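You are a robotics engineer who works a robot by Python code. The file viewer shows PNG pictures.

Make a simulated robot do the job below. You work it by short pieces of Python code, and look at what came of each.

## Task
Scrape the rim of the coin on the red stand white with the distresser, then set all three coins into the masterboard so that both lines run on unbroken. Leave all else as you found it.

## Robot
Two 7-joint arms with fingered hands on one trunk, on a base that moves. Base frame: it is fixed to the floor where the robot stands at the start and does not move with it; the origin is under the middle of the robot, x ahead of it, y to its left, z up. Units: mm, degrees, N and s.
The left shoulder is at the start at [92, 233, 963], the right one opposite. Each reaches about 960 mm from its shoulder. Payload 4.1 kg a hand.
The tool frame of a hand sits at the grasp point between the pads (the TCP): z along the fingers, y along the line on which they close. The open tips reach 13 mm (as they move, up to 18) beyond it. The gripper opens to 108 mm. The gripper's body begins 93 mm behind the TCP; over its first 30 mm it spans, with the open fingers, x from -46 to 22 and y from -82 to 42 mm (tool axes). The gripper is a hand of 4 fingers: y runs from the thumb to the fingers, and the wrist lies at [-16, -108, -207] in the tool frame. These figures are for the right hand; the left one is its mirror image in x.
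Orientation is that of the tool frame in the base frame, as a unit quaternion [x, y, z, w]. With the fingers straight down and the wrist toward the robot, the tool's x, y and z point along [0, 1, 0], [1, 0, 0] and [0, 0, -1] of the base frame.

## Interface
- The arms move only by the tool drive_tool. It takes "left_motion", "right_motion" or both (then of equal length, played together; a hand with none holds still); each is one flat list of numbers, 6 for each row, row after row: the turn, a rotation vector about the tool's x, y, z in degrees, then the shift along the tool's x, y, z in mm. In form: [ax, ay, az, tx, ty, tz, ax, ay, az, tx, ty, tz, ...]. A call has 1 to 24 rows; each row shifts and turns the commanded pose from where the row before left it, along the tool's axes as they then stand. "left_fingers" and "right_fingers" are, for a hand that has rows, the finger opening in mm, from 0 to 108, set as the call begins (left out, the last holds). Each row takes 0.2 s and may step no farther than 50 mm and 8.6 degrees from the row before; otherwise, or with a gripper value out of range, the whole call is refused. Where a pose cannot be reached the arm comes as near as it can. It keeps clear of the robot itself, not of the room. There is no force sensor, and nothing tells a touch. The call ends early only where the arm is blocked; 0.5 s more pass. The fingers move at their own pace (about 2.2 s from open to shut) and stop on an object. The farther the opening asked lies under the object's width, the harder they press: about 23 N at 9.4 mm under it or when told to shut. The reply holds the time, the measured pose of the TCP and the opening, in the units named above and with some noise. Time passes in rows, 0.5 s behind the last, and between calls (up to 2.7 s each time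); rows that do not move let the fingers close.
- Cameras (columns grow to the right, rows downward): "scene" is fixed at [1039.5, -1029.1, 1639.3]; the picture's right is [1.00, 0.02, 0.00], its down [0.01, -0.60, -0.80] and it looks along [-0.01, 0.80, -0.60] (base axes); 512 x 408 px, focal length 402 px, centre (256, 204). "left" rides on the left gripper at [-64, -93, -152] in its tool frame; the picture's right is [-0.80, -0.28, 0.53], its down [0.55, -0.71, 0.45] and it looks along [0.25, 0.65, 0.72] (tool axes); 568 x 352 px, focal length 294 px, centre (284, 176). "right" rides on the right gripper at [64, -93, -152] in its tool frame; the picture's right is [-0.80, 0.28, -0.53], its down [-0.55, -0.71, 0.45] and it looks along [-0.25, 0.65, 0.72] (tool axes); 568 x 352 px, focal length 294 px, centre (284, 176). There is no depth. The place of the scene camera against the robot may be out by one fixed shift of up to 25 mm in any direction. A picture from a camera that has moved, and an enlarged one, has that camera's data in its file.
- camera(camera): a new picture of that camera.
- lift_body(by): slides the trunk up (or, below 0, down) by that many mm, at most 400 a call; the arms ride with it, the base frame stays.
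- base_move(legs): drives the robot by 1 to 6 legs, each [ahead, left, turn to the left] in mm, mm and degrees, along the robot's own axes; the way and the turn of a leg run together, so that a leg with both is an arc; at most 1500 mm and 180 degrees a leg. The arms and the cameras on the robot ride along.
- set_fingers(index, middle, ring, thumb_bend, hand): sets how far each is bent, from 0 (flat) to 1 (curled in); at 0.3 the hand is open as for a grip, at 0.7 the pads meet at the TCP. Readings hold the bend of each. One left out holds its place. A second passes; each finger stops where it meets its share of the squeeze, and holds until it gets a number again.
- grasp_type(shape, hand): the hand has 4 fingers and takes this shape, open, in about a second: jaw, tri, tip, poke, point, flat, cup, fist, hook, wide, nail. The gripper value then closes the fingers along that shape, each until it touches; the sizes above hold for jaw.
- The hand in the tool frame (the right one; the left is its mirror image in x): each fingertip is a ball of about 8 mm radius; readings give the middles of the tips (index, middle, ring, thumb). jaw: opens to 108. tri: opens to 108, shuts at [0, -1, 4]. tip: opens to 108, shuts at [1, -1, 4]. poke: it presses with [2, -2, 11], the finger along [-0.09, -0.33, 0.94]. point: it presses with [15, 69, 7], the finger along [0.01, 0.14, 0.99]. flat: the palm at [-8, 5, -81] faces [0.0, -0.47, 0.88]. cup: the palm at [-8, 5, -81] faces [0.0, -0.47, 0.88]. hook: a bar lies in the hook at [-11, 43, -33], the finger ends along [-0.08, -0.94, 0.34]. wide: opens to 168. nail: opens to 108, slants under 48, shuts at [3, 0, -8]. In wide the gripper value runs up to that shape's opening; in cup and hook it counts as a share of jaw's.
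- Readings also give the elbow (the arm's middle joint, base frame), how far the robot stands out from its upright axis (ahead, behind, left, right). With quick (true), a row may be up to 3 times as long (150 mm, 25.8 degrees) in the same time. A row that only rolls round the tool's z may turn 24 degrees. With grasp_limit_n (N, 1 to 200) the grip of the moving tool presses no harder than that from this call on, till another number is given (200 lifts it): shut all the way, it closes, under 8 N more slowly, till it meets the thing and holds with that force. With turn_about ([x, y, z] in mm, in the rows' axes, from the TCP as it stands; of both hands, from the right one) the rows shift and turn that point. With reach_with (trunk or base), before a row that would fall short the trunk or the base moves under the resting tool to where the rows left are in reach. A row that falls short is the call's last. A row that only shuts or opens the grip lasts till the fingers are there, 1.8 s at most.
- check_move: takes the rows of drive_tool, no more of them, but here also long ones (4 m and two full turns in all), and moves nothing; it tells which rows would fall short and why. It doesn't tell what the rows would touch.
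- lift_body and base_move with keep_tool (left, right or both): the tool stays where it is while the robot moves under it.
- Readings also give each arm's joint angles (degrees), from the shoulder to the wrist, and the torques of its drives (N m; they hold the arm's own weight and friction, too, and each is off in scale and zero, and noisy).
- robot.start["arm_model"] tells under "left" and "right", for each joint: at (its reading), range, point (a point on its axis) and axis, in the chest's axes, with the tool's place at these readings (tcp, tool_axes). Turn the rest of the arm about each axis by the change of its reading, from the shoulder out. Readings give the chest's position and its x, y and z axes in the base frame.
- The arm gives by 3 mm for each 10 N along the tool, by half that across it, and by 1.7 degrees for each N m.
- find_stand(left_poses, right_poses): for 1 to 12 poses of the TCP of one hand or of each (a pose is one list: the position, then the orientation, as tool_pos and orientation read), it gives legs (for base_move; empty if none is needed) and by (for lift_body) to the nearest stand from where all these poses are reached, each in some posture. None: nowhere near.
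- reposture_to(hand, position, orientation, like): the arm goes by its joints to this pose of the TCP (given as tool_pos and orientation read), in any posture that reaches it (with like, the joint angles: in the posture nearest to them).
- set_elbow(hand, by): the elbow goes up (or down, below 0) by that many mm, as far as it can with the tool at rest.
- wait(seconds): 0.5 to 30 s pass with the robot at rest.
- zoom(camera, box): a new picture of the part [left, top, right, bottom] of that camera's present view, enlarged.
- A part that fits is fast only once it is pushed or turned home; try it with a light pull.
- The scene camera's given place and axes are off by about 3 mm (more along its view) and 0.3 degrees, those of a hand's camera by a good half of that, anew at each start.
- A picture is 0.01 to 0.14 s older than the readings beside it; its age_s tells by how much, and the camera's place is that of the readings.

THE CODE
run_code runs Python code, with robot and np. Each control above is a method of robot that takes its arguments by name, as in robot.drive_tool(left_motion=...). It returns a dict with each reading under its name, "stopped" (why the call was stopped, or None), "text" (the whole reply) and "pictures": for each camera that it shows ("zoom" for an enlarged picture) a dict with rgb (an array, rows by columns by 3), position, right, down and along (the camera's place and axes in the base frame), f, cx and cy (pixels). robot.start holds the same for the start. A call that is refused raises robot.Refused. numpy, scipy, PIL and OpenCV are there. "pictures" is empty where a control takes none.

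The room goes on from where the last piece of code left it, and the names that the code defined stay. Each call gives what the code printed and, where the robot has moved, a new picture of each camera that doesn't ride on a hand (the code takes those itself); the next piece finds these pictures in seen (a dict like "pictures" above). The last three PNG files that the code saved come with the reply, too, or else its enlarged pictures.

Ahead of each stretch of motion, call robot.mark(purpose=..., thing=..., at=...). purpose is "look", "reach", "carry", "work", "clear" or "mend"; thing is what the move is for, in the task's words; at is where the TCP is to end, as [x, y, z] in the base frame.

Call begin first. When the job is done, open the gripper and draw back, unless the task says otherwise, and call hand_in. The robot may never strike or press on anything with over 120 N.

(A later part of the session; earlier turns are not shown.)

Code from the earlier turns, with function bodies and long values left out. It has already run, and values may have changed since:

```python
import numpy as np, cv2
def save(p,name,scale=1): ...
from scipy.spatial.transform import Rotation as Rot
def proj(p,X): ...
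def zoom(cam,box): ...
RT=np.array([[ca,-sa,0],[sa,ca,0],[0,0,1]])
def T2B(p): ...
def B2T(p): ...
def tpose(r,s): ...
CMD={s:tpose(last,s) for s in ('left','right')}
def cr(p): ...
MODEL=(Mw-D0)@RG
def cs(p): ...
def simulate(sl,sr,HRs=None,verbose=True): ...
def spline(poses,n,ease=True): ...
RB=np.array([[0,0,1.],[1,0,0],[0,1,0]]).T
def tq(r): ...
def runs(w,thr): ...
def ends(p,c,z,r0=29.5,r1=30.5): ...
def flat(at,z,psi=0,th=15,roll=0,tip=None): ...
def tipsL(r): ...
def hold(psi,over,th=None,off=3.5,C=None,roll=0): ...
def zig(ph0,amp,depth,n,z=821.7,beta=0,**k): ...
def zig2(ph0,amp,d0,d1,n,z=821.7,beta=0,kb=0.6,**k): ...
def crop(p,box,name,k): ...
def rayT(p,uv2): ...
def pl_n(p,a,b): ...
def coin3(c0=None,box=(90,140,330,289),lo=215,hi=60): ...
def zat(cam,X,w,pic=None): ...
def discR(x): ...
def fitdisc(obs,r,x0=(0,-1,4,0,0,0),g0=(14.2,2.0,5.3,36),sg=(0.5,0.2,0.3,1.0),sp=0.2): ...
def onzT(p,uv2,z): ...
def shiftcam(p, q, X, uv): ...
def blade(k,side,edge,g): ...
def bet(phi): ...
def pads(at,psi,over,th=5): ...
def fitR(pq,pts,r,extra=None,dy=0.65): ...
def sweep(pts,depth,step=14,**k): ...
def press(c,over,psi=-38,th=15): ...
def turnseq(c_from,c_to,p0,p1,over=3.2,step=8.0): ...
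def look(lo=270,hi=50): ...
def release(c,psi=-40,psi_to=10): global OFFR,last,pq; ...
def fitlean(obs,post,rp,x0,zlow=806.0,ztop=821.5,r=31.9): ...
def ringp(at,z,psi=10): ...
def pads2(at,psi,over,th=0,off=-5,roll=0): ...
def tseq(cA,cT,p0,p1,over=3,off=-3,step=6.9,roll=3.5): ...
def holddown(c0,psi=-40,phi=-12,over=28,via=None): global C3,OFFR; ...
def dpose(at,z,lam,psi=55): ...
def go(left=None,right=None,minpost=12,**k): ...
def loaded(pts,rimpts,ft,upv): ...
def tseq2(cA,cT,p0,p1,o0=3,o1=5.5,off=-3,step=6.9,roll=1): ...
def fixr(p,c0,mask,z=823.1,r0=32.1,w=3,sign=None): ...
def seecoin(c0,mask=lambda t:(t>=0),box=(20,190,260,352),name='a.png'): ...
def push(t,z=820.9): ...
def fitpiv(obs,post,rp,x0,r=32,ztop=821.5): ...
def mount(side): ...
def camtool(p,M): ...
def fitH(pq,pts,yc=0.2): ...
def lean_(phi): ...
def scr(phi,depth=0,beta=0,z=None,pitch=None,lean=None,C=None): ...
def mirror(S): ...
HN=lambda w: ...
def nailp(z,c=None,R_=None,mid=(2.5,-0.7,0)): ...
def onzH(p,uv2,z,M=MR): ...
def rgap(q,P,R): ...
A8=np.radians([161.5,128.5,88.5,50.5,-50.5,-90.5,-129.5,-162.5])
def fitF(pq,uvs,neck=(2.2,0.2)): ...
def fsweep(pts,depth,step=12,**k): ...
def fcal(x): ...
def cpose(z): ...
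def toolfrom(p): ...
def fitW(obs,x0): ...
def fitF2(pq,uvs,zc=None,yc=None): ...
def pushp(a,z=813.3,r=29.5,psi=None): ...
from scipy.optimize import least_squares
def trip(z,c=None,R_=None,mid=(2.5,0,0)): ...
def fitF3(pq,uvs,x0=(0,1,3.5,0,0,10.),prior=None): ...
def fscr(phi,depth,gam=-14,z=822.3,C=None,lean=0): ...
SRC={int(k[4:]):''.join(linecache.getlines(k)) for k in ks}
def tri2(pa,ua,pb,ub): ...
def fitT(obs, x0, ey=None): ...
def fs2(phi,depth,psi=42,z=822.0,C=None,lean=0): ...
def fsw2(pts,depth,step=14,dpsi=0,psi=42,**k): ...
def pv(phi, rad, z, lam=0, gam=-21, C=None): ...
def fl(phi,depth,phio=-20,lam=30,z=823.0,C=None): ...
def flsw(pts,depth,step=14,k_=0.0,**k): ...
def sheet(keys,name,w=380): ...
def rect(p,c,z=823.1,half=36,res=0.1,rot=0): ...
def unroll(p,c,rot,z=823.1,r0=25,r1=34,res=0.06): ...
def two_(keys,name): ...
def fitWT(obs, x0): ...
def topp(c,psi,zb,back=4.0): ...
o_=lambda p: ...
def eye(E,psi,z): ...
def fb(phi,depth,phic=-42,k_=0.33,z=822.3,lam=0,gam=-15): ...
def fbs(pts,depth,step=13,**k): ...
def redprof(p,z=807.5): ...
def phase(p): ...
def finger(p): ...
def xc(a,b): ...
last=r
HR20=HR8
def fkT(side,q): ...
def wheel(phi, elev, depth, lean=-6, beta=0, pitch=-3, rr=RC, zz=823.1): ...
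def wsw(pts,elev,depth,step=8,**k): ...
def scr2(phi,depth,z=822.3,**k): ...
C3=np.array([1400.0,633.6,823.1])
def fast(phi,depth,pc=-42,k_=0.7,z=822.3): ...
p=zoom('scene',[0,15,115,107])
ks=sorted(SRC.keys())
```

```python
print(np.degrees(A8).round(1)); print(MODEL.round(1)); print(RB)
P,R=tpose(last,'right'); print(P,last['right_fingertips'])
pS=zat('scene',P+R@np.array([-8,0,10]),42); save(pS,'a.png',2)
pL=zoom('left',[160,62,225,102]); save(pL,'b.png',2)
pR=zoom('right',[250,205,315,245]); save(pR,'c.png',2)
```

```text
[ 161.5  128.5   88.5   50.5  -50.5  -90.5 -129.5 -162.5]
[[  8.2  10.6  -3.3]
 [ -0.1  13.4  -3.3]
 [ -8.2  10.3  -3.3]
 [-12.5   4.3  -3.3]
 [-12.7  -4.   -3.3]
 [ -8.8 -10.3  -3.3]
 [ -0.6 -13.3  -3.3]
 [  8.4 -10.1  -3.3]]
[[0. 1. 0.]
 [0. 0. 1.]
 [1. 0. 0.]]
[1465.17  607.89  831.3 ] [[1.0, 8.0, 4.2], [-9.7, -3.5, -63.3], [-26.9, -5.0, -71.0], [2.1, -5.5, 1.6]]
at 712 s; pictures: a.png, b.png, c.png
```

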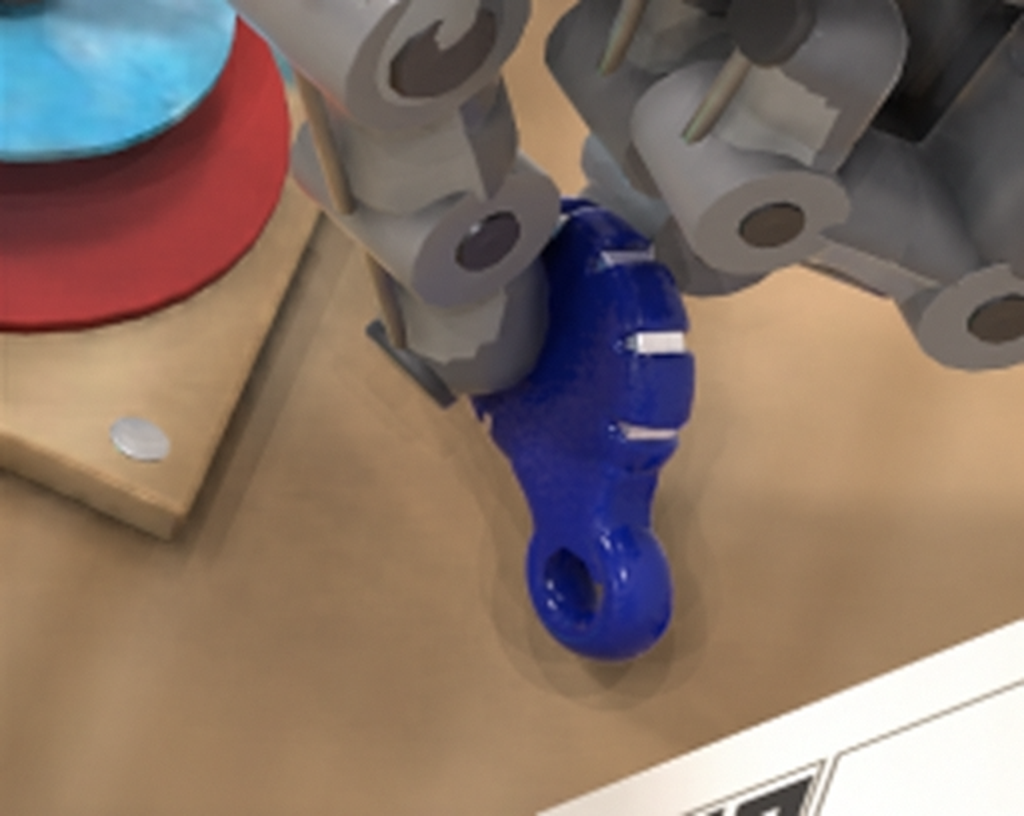

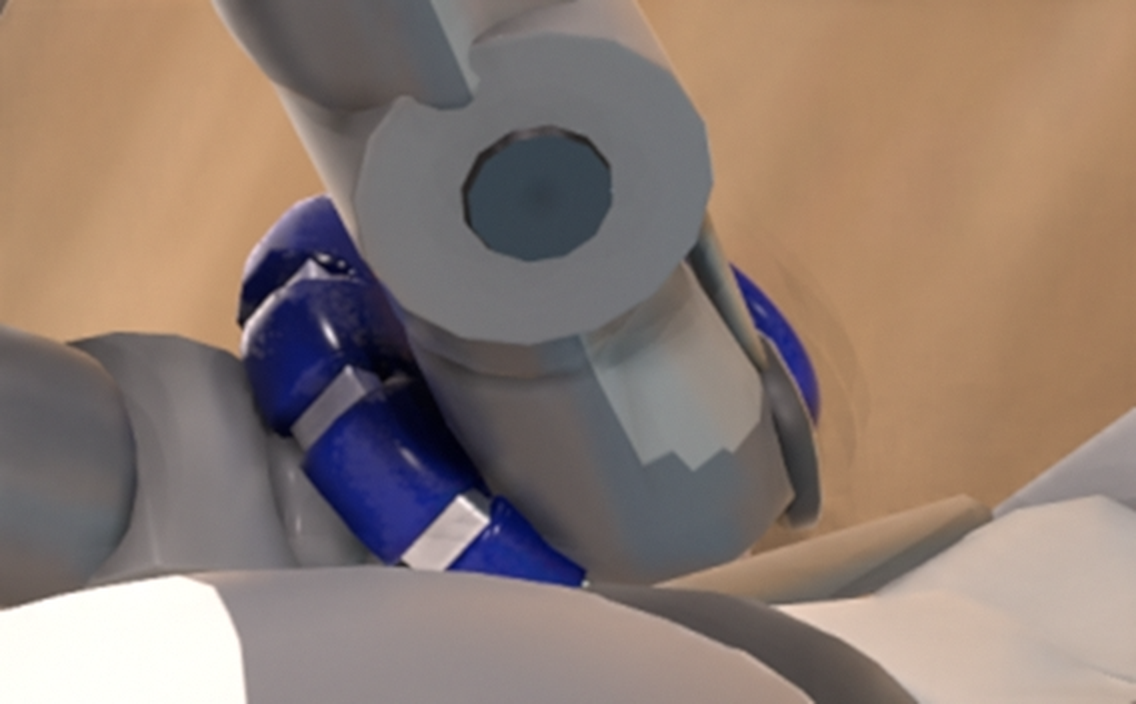

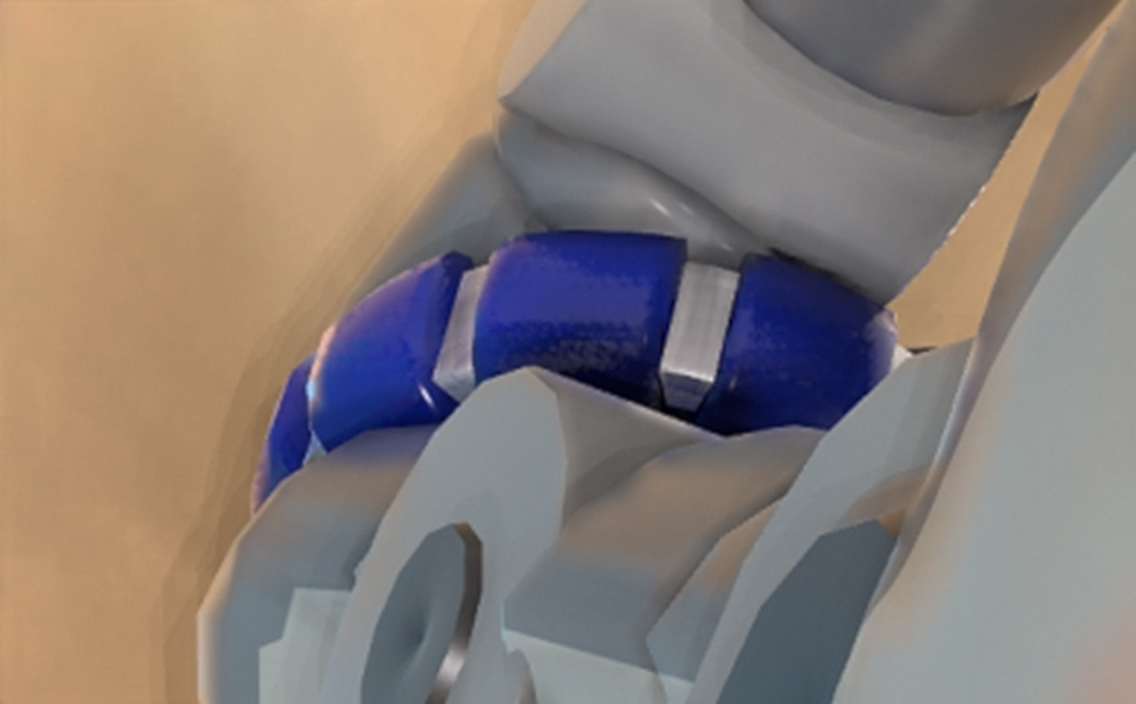

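```python
P0,R0=CMD['right']; print(P0)
robot.mark(purpose='mend',thing='distresser',at=list(T2B([1466,606,818])))
r=go(right=[(P0+[0,0,-4],R0),(P0+[0,0,-6.5],R0),(P0+[0,0,-7.8],R0)])
print(r['right_fingertips'],r['right_gripper_width'],tpose(r,'right')[0])
P,R=tpose(last,'right')
pS=zat('scene',P+R@np.array([-8,0,10]),42); save(pS,'a.png',2)
pL=zoom('left',[160,62,225,102]); save(pL,'b.png',2)
pR=zoom('right',[250,205,315,245]); save(pR,'c.png',2)
```

```text
[1466.  606.  830.]
least gap hands 54.0 right to wall/poster 98.0 70.0 right elbow z 1074.0
{'time': 712.7, 'stopped': None}
left T [1309.09  699.75  825.5 ] psi -40.2 z [-11.2  12.7 -98.6] w 104.0 q [ 28.  19. -23. 104.  44. -94. -25.] elbow [941. 741. 923.]
right T [1465.81  607.49  822.2 ] psi 45.1 z [  3.    1.9 -99.9] w 2.3 q [ 58.  32. -79.  92.  27. -58.  70.] elbow [1371.  176. 1078.]
right err [-0.19  1.49  0.  ] [-0.31 -0.3   0.13]
[[0.6, 8.7, 4.2], [-8.8, -3.1, -62.6], [-26.9, -5.0, -71.0], [2.5, -3.4, 0.5]] 2.3 [1465.81  607.49  822.2 ]
at 713 s; pictures: scene, a.png, b.png, c.png
```

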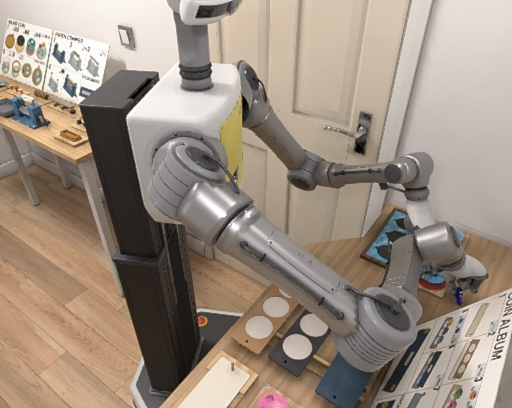

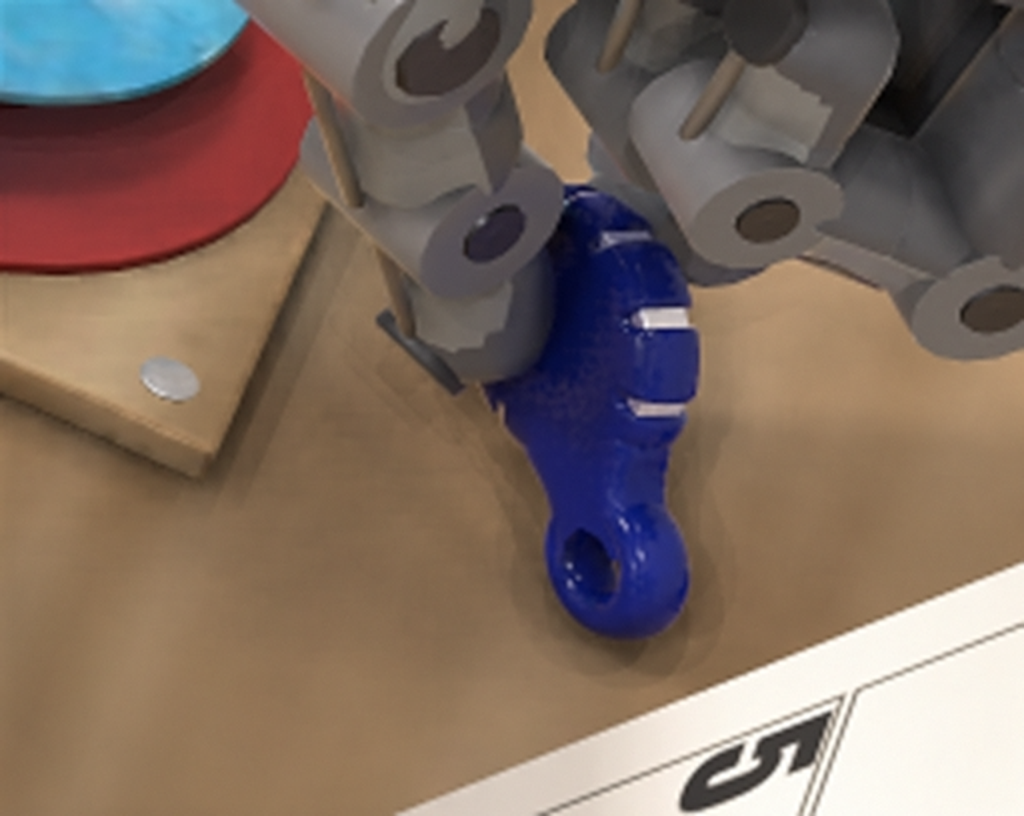

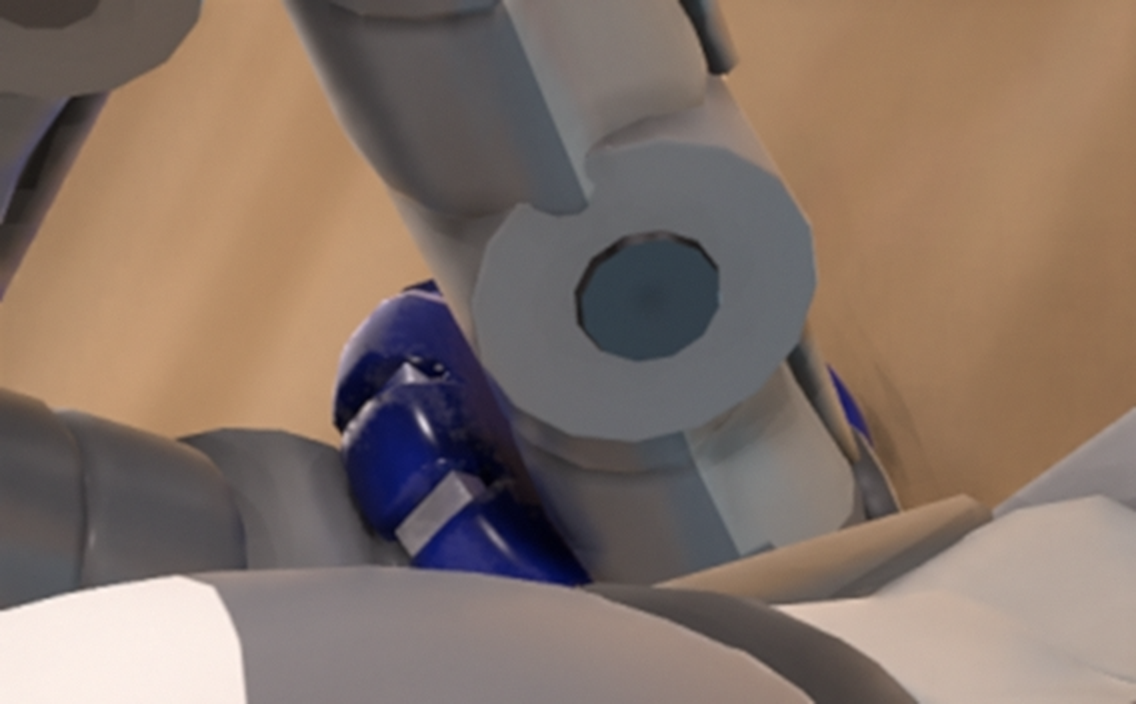

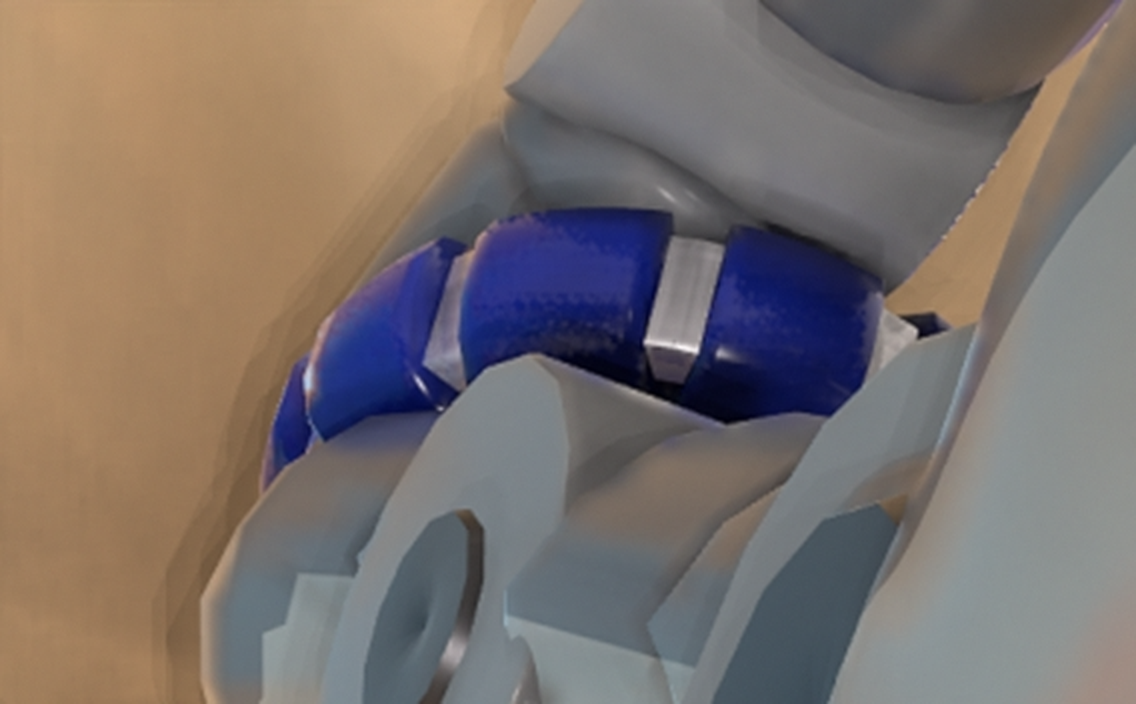

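```python
P1,R0=CMD['right']
r=go(right=[(P1+[0,0,-0.6],R0),(P1+[0,0,-0.6],R0)],rf=13)
print(r['right_fingertips'],r['right_gripper_width'],tpose(r,'right')[0])
P,R=tpose(last,'right')
pS=zat('scene',P+R@np.array([-8,0,10]),42); save(pS,'a.png',2)
pL=zoom('left',[160,66,225,106]); save(pL,'b.png',2)
pR=zoom('right',[250,205,315,245]); save(pR,'c.png',2)
```

```text
least gap hands 54.0 right to wall/poster 98.0 70.0 right elbow z 1077.0
{'time': 714.4, 'stopped': None}
left T [1309.04  699.83  825.5 ] psi -40.0 z [-11.2  12.7 -98.6] w 104.0 q [ 28.  19. -23. 104.  44. -94. -25.] elbow [943. 741. 923.]
right T [1465.31  607.51  822.6 ] psi 45.1 z [  3.    1.9 -99.9] w 13.8 q [ 58.  32. -79.  92.  27. -58.  70.] elbow [1370.  176. 1080.]
right err [-0.69  1.51  1.  ] [-0.31 -0.3   0.13]
[[1.2, 11.6, 2.9], [-10.4, -4.5, -52.1], [-27.5, -7.0, -60.8], [0.9, -10.8, 1.8]] 13.8 [1465.31  607.51  822.6 ]
at 715 s; pictures: scene, a.png, b.png, c.png
```

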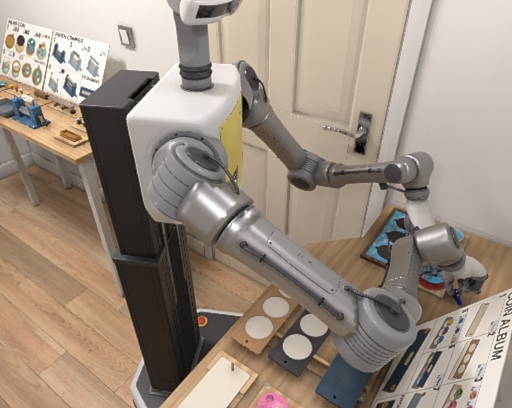

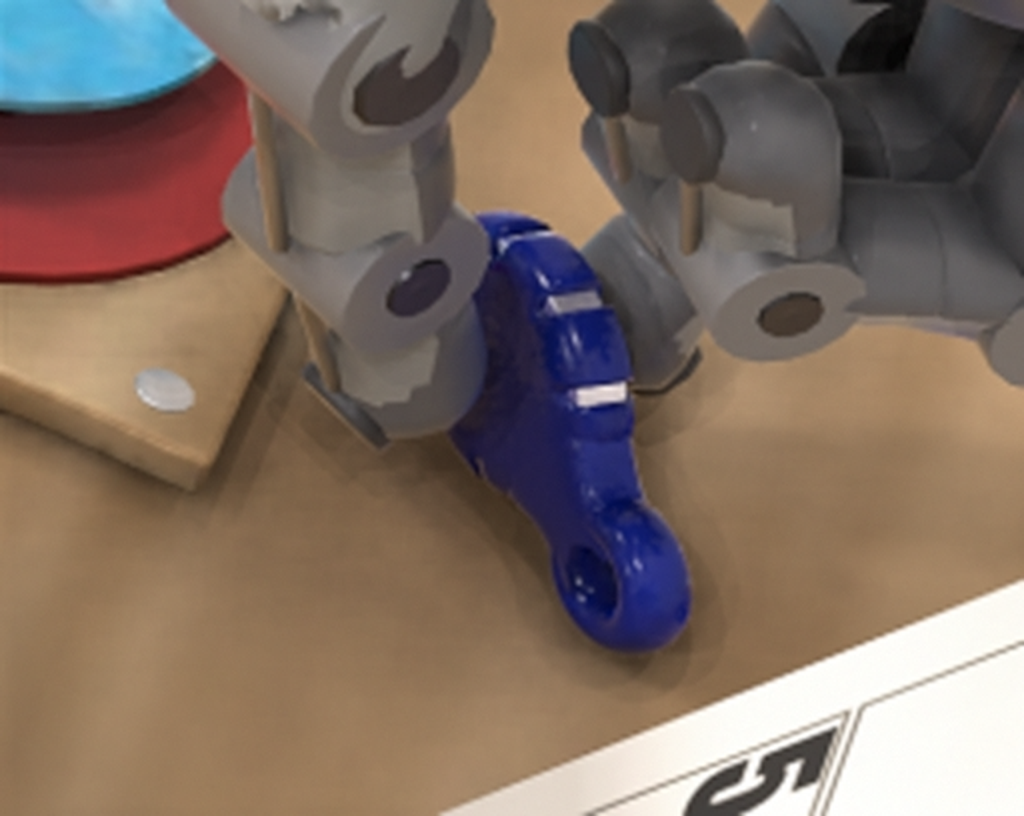

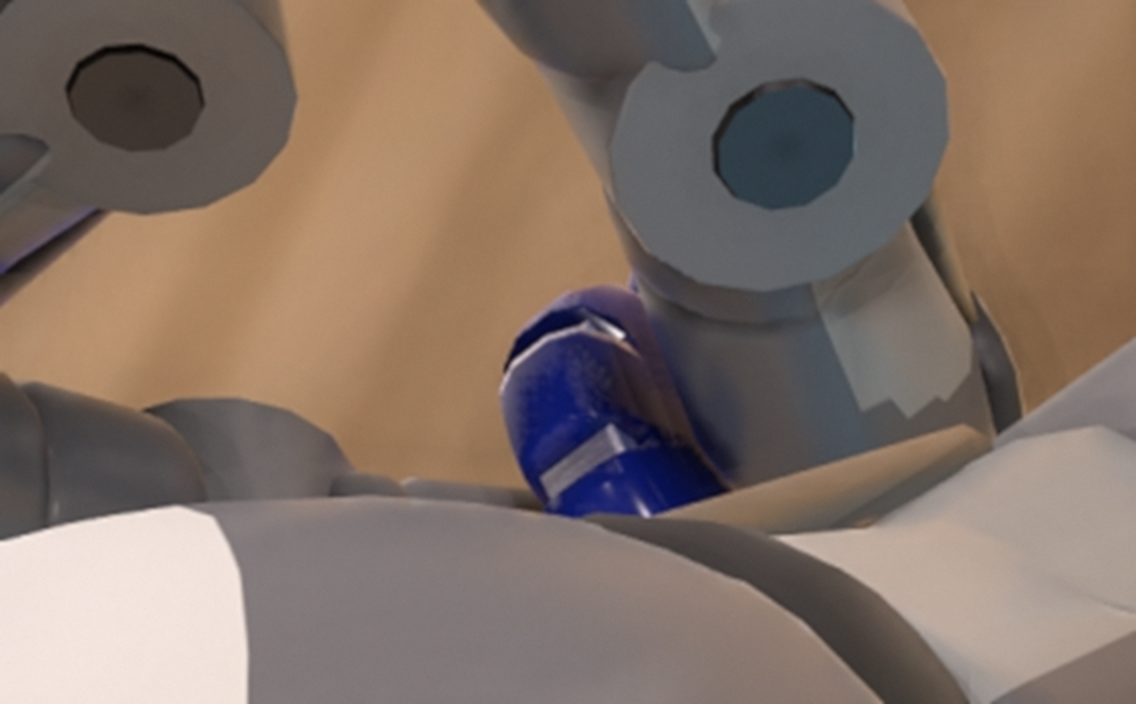

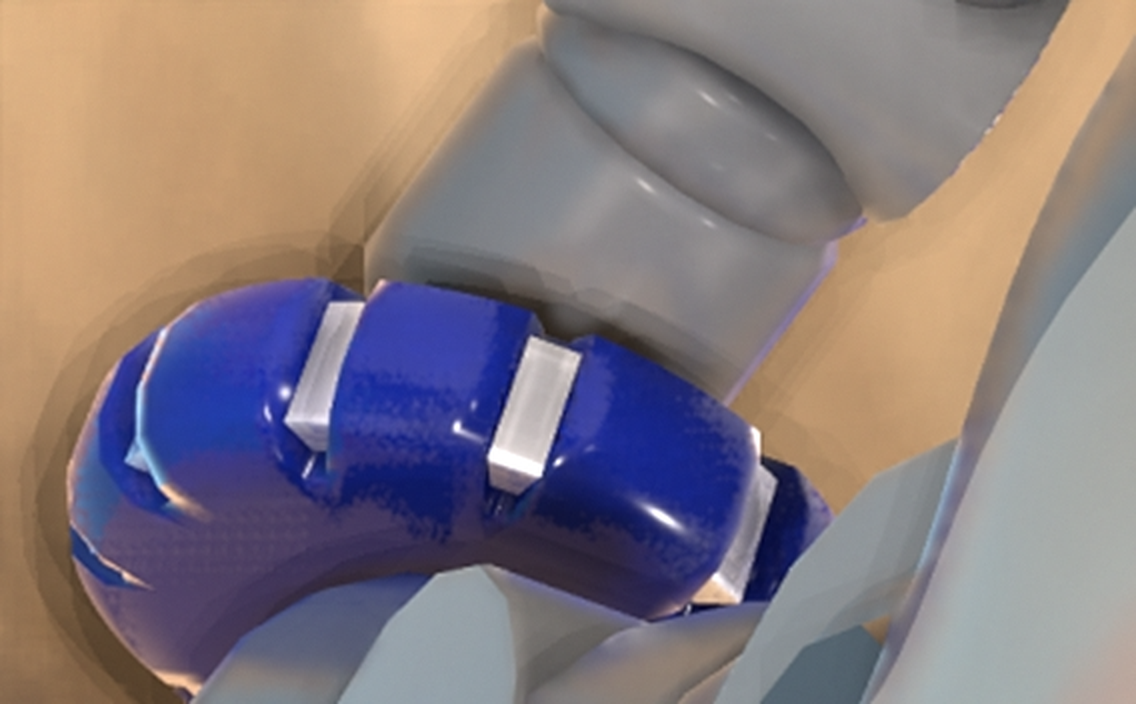

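```python
def fitB(obs,x0,rb=14.3,hl=2.5):
    # obs: (corrected picture, [(angle from eyelet via the top, side -1 thumb/0/+1 index, uv)] ) ; pose in the right hand
    P,R=tpose(last,'right')
    def Rm(x): return Rot.from_rotvec(np.radians([x[3],0,x[4]])).as_matrix()
    def pt(x,a,s,r=None):
        e=np.radians(a-x[5])   # elevation from the back horizontal, over the top
        r=rb if r is None else r
        return x[:3]+Rm(x)@np.array([-r*np.cos(e),s*hl,-r*np.sin(e)])
    def f(x):
        o=[]
        for p,L,wt in obs:
            for it in L:
                X=RT@(P+R@pt(x,it[0],it[1],it[3] if len(it)>3 else None))
                o+=list(wt*(proj(p,X)*2-np.array(it[2]))/2*np.linalg.norm(X-p['position'])/p['f'])
        return np.array(o)
    s=least_squares(f,np.array(x0,float),loss='soft_l1',f_scale=0.3)
    print('centre',s.x[:3].round(1),'tilt x,z',s.x[3:5].round(1),'eyelet below horizontal',s.x[5].round(1),'res',s.fun.round(1),'T',(P+R@s.x[:3]).round(1)); return s.x
x=fitB([(cr(pR),[(129,-1,(516,461)),(129,1,(556,345)),(162,-1,(308,420)),(162,1,(347,303)),(198,-1,(131,455)),(89.5,-1,(716,590))],1),
        (cs(pS),[(50.5,0,(601,393)),(89.5,0,(574,301)),(129,0,(525,238)),(0,0,(617,580),24.4)],0.5)],[-2,0,7,0,0,24])
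```

```text
centre [-0.7  2.9  9.1] tilt x,z [-0.1 -0.7] eyelet below horizontal 16.7 res [ 0.1 -0.1  0.1 -0.1 -0.2 -0.1 -0.1 -0.   0.1  0.   1.  -0.1 -0.4  0.4 -0.4  0.4 -0.7  0.1  0.1 -0.2] T [1468.2  609.2  813.6]
at 715 s; pictures: none, as the robot has not moved
```

```python
P1,R0=CMD['right']; P2=P1+R0@np.array([-2.3,1.6,4.2])
r=go(right=[(P1+(P2-P1)*0.6,R0),(P2,R0),(P2,R0)])
print(r['right_fingertips'],tpose(r,'right')[0])
r=go(right=[(P2,R0)],rf=0,grasp_limit_n=200)
print(r['right_fingertips'],r['right_gripper_width'],tpose(r,'right')[0])
P,R=tpose(last,'right')
pS=zat('scene',P+R@np.array([-8,0,5]),42); save(pS,'a.png',2)
pR=zoom('right',[240,200,305,240]); save(pR,'c.png',2)
```

```text
least gap hands 55.0 right to wall/poster 96.0 67.0 right elbow z 1075.0
{'time': 715.3, 'stopped': None}
left T [1309.09  699.75  825.5 ] psi -40.0 z [-11.2  12.7 -98.6] w 104.0 q [ 28.  19. -23. 104.  44. -94. -25.] elbow [943. 741. 923.]
right T [1468.95  607.34  817.8 ] psi 45.1 z [  2.8   2.  -99.9] w 11.8 q [ 58.  32. -79.  92.  27. -57.  70.] elbow [1371.  178. 1075.]
right err [0.09 1.73 0.34] [-0.3  -0.19  0.04]
[[1.5, 14.7, 5.1], [-9.8, -5.0, -51.0], [-27.6, -8.7, -59.3], [-0.2, -14.9, 3.2]] [1468.95  607.34  817.8 ]
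{'time': 716.6, 'stopped': None}
left T [1308.92  699.99  825.4 ] psi -40.0 z [-11.2  12.7 -98.6] w 104.0 q [ 28.  19. -23. 104.  44. -94. -25.] elbow [943. 741. 923.]
right T [1468.92  607.2   817.7 ] psi 45.1 z [  3.    1.9 -99.9] w 3.6 q [ 58.  32. -79.  92.  27. -57.  70.] elbow [1371.  178. 1075.]
right err [0.06 1.59 0.24] [-0.31 -0.3   0.04]
[[1.4, 8.5, 4.0], [-10.0, -4.4, -57.2], [-27.1, -8.3, -64.6], [0.8, -9.3, 1.7]] 3.6 [1468.92  607.2   817.7 ]
at 717 s; pictures: scene, a.png, c.png
```

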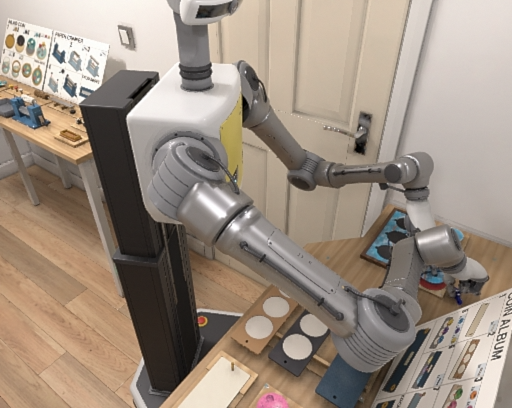

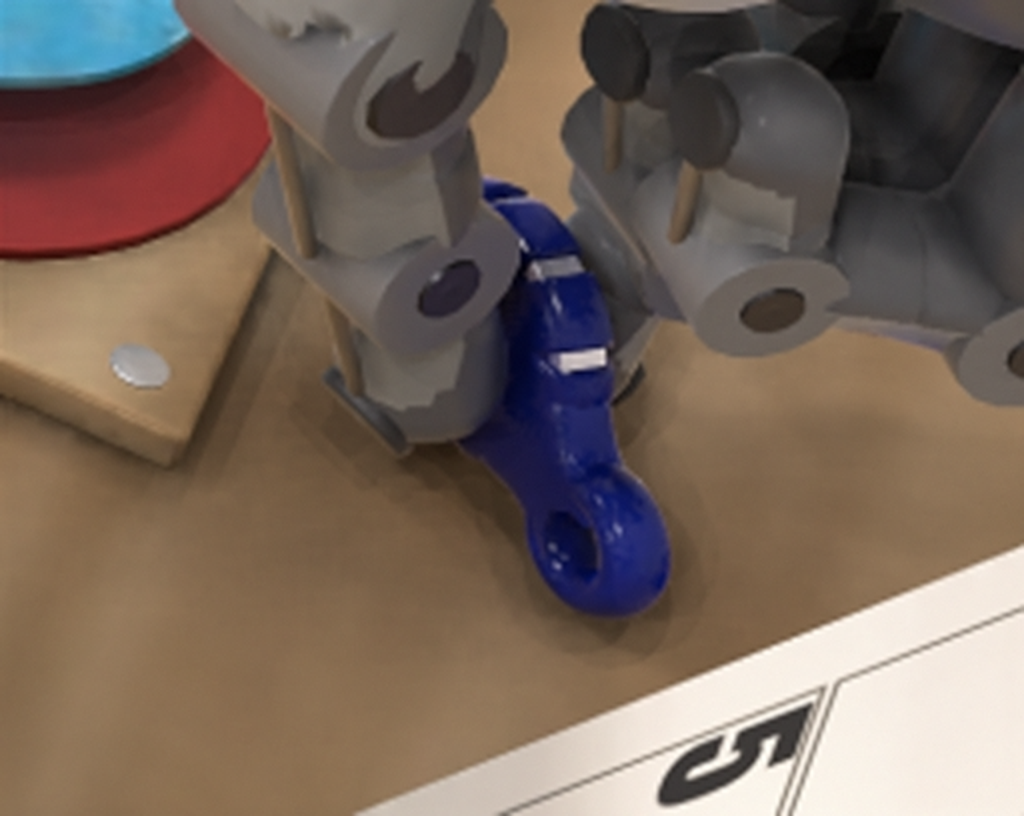

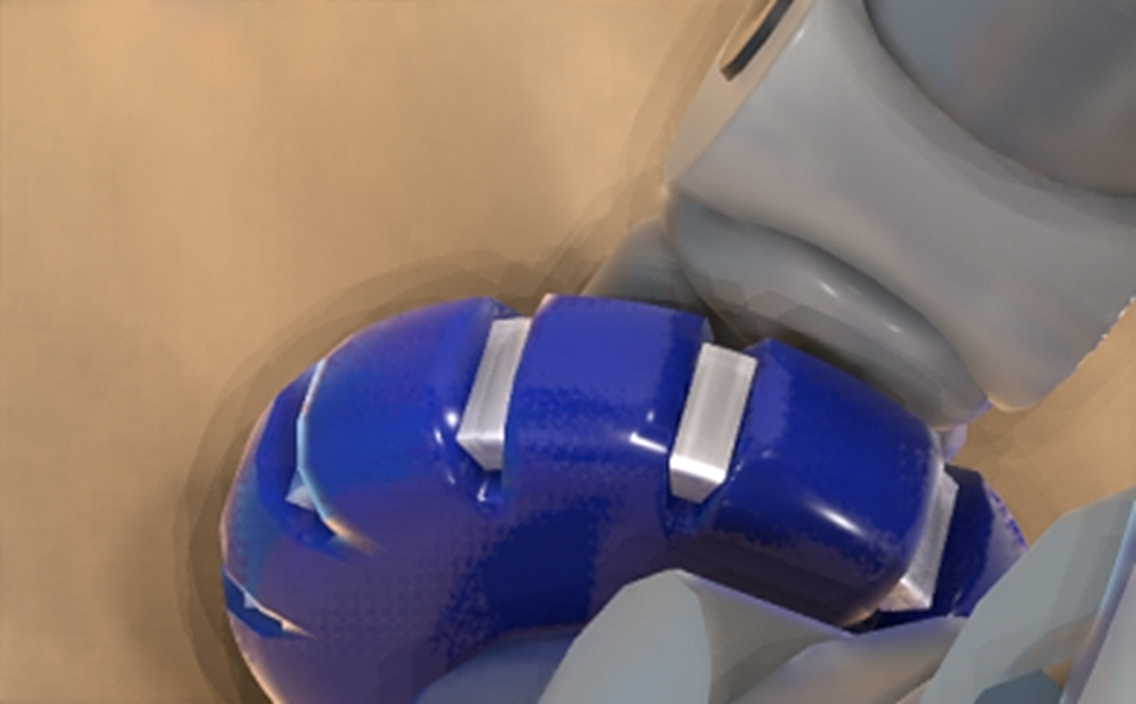

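```python
xs=fitB([(cr(pR),[(129,-1,(698,463)),(129,1,(729,351)),(162,-1,(481,439)),(162,1,(512,320)),(198,-1,(292,499)),(89.5,-1,(906,597))],1),
        (cs(pS),[(50.5,0,(582,360)),(89.5,0,(556,268)),(129,0,(507,204)),(0,0,(597,545),24.4)],0.5)],[2,0,3,0,0,18])
P,R=tpose(last,'right'); cam=B2T(cr(pR)['position']); c=P+R@xs[:3]; d=(c-cam)/np.linalg.norm(c-cam)
for zc in (814.5,815.2):
    c2=c+d*(zc-c[2])/d[2]; print(zc,R.T@(c2-P))
pq=zoom('right',[60,170,240,330]); save(pq,'a.png',2)
```

```text
centre [1.4 1.6 2. ] tilt x,z [6.  3.1] eyelet below horizontal 14.5 res [-0.3  0.1  0.   0.2 -0.5 -0.3 -0.1  0.2 -0.  -0.1  0.6  0.4  0.3 -0.   0.7 -0.1  0.7 -0.1 -0.1 -0.2] T [1469.2  609.4  815.8]
814.5 [0.83 2.41 3.28]
815.2 [1.12 1.98 2.56]
at 717 s; pictures: a.png
```

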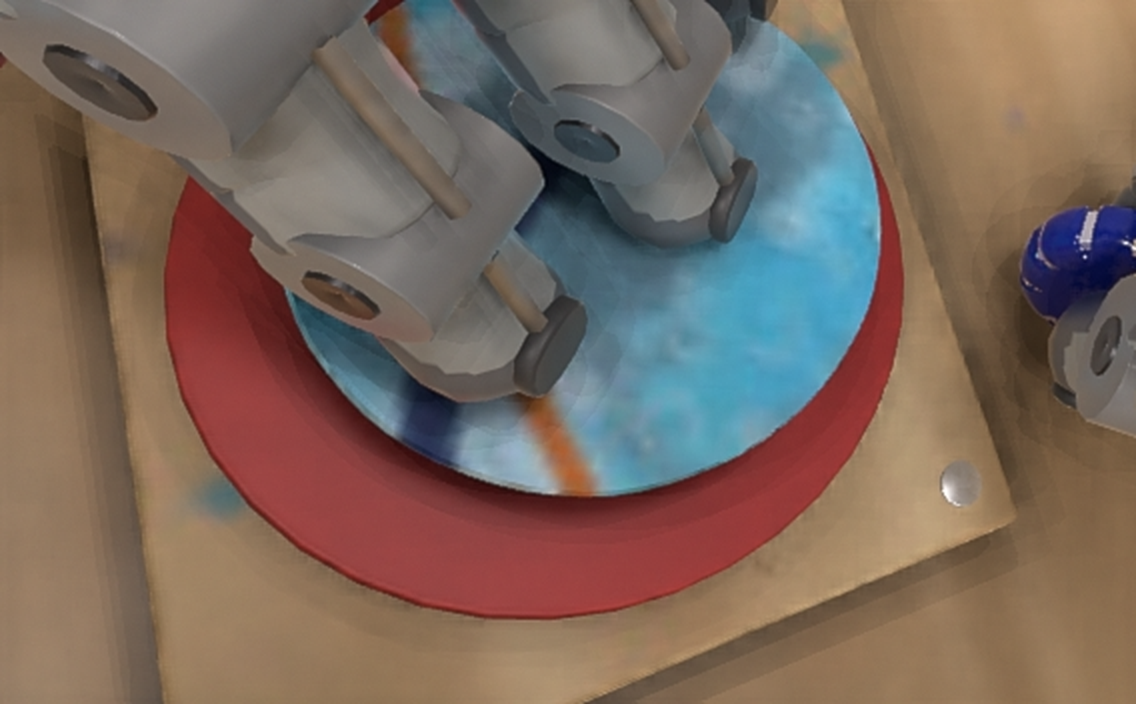

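```python
c,res_,n=fixr(cr(pq),C3,lambda t:((t>200)|(t<20))); print(c,res_,n,ends(cr(pq),c,823.1))
C3=np.r_[c,823.1]
NOTCH=np.array([16.0,1.2,3.2]); PIT=-6; YAW=3; DCR=np.array([1.2,0.6,2.4])
for ln in (-6,-3,0):
    print('lean',ln)
    o=simulate([tpose(last,'left')],[scr(p_,3,beta=bet(p_),lean=min(ln,-1) if p_>-70 else -1) for p_ in range(-110,41,10)],HR20,verbose=False); print(o[:,[0,3,4,6,9]].round().astype(int).T)
```

```text
[1401.07  635.51] 0.06 58 {'orange': [(125.6, 5.5), (248.8, 6.0)], 'blue': [(116.0, 3.5), (195.7, 9.5), (221.6, 10.0)]}
lean -6
[[ -13    8   15   16   18   20   22   22   23   20   16   13   10    7    5    2]
 [ 188  181  175  169  162  156  148  142  137  133  131  126  108   89   70   54]
 [ 119  114  108  104  101  100   97   96   90   71   53   42   35   28   19   17]
 [   0    0    0    0    0    0    0    0    0    0    0    0    0    0    0    0]
 [ 998 1007 1013 1020 1028 1044 1056 1069 1083 1101 1124 1150 1187 1190 1154 1136]]
lean -3
[[ -13    8   15   16   18   21   23   23   23   21   17   14   11    8    6    3]
 [ 188  181  175  169  162  155  146  138  132  128  126  115   98   79   60   45]
 [ 119  114  108  104  101   99   96   92   82   62   44   34   30   31   36   43]
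 [   0    0    0    0    0    0    0    0    0    0    0    0    0    0    0    0]
 [ 998 1007 1013 1020 1028 1041 1053 1067 1083 1103 1129 1158 1205 1252 1256 1242]]
lean 0
[[ -13    8   15   16   18   21   23   23   23   22   18   14   11    9    6    4]
 [ 188  181  175  169  162  154  144  136  129  125  123  109   91   72   54   39]
 [ 119  114  108  104  101   98   96   87   75   55   38   29   26   30   35   41]
 [   0    0    0    0    0    0    0    0    0    0    0    0    0    0    0    0]
 [ 998 1007 1013 1020 1028 1038 1052 1066 1083 1104 1133 1165 1224 1257 1254 1233]]
at 717 s; pictures: none, as the robot has not moved
```

```python
def lean_(phi): return float(np.interp(phi,[-90,-65],[-1,-3.5]))
C3=np.array([1400.4,634.3,823.1])
P0,R0=CMD['right']; g=scr2(-45,-3)
robot.mark(purpose='reach',thing='rim of the coin on the red stand',at=list(T2B(g[0])))
r=go(right=spline([CMD['right'],(P0+np.array([-3,1,7.5]),R0),g],5)); OFFR=tq(r)
c=look(lo=240,hi=50)
P,R=tpose(last,'right')
pL=zat('left',P+R@NOTCH,50); save(pL,'b.png',2)
```

```text
least gap hands 39.0 right to wall/poster 98.0 71.0 right elbow z 1058.0
{'time': 718.1, 'stopped': None}
left T [1308.92  699.99  825.4 ] psi -39.9 z [-11.7  12.8 -98.5] w 104.0 q [ 28.  19. -23. 104.  44. -94. -25.] elbow [943. 742. 925.]
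right T [1433.9   598.66  825.5 ] psi 42.3 z [ 12.3   2.  -99.2] w 3.5 q [ 55.  32. -79.  99.  16. -67.  77.] elbow [1365.  169. 1057.]
right err [-0.74  2.53  0.77] [-0.28 -0.26 -0.15]
[1406.5  633.9  826.5] [[1.5, 8.4, 4.0], [0.8, -9.3, 1.7]] F [0. 0.]
coin [1399.87  633.3    32.09] 0.11 {'orange': [(249.4, 6.0)], 'blue': [(222.2, 8.0)]}
notch [1424.53  611.42  821.37] 33.0 phi -41.6
at 718 s; pictures: scene, a.png, r.png, b.png
```

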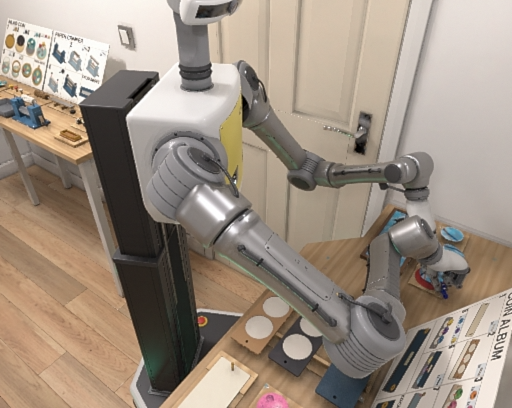

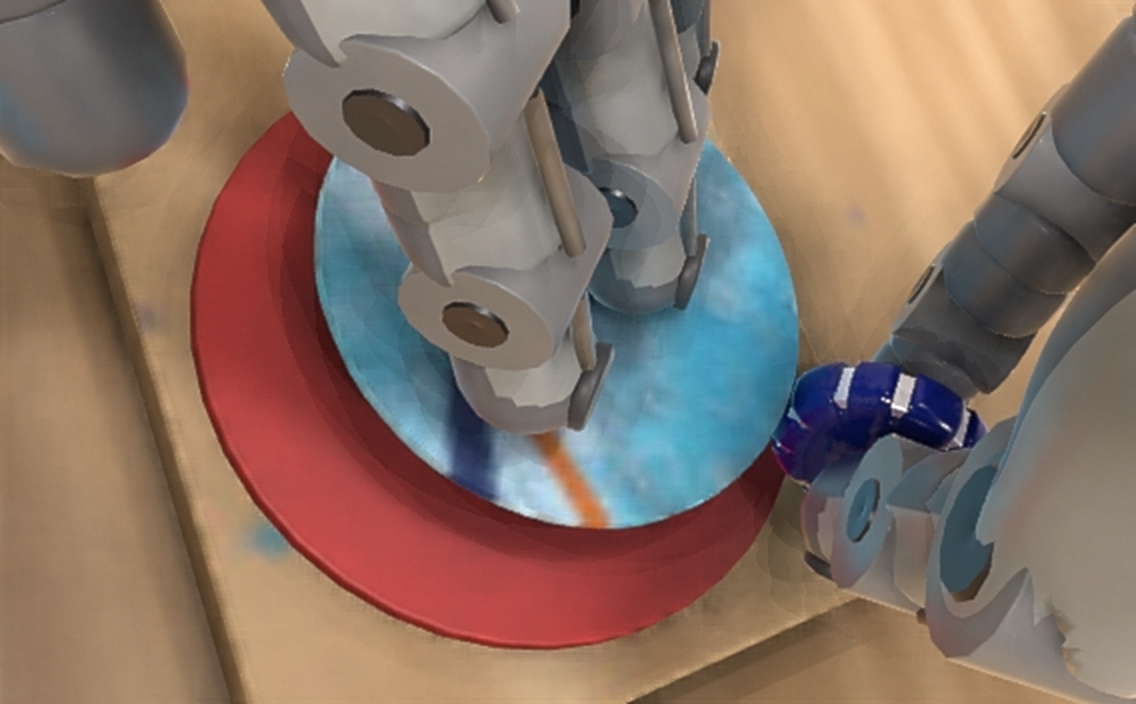

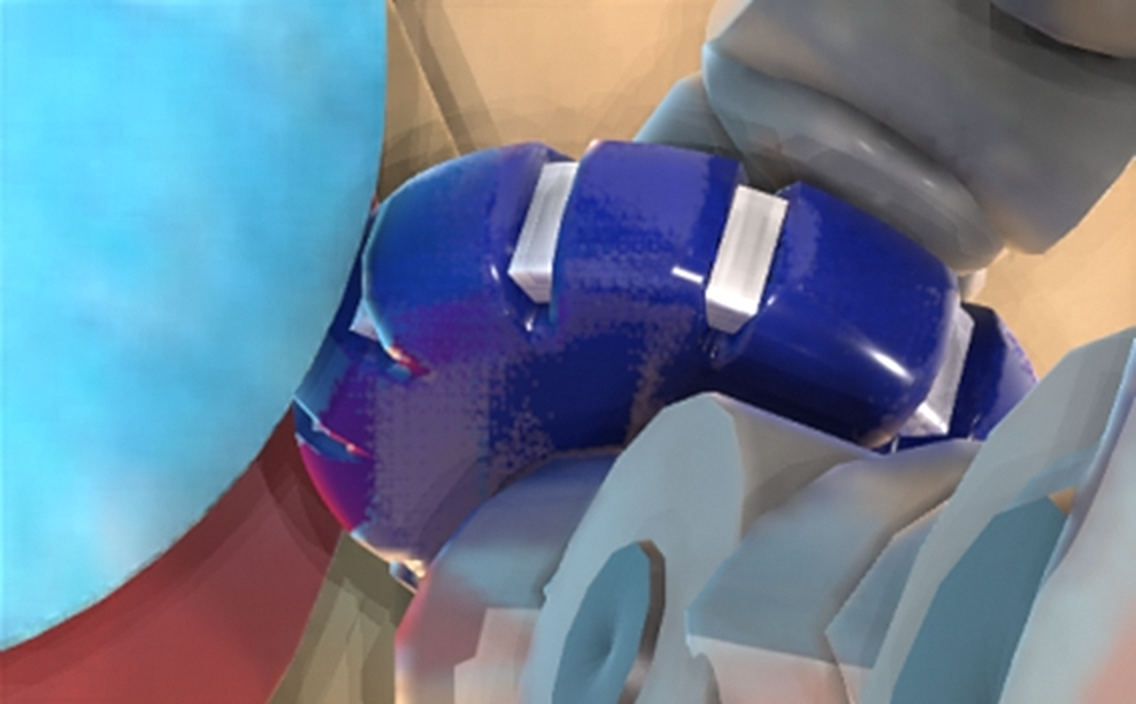

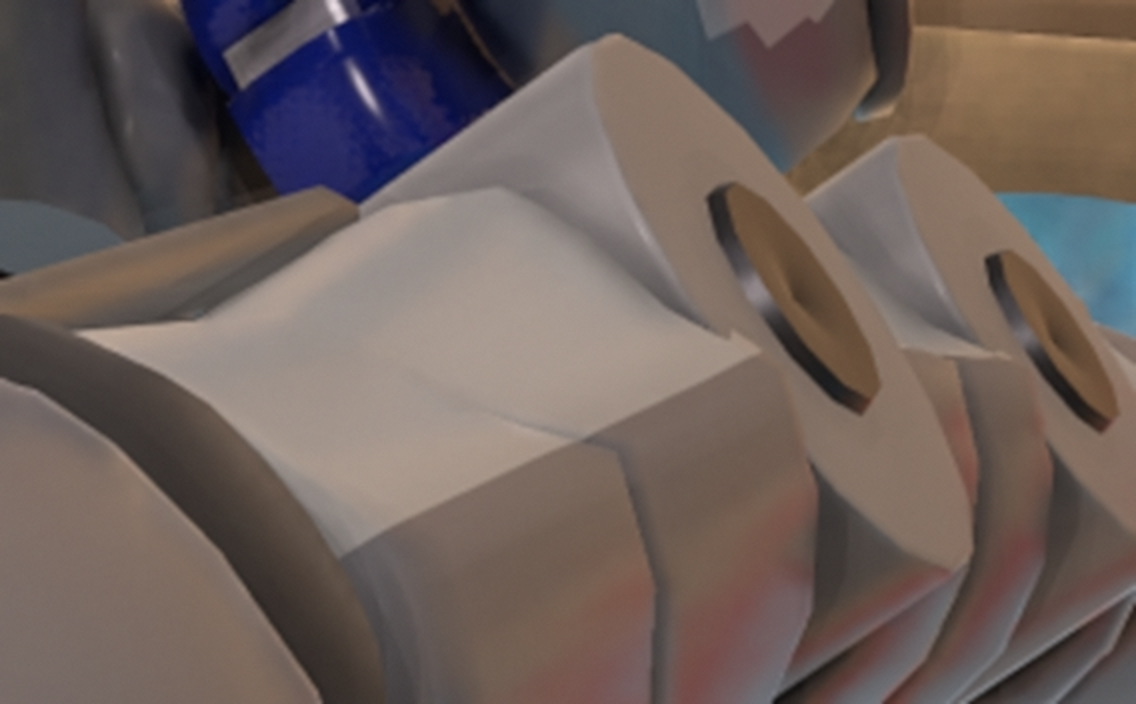

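```python
pz=zoom('right',[200,232,262,270]); save(pz,'a.png',2)
pS=zat('scene',np.array([1410,612,822.]),42); save(pS,'b.png',2)
```

```text
at 718 s; pictures: a.png, b.png
```

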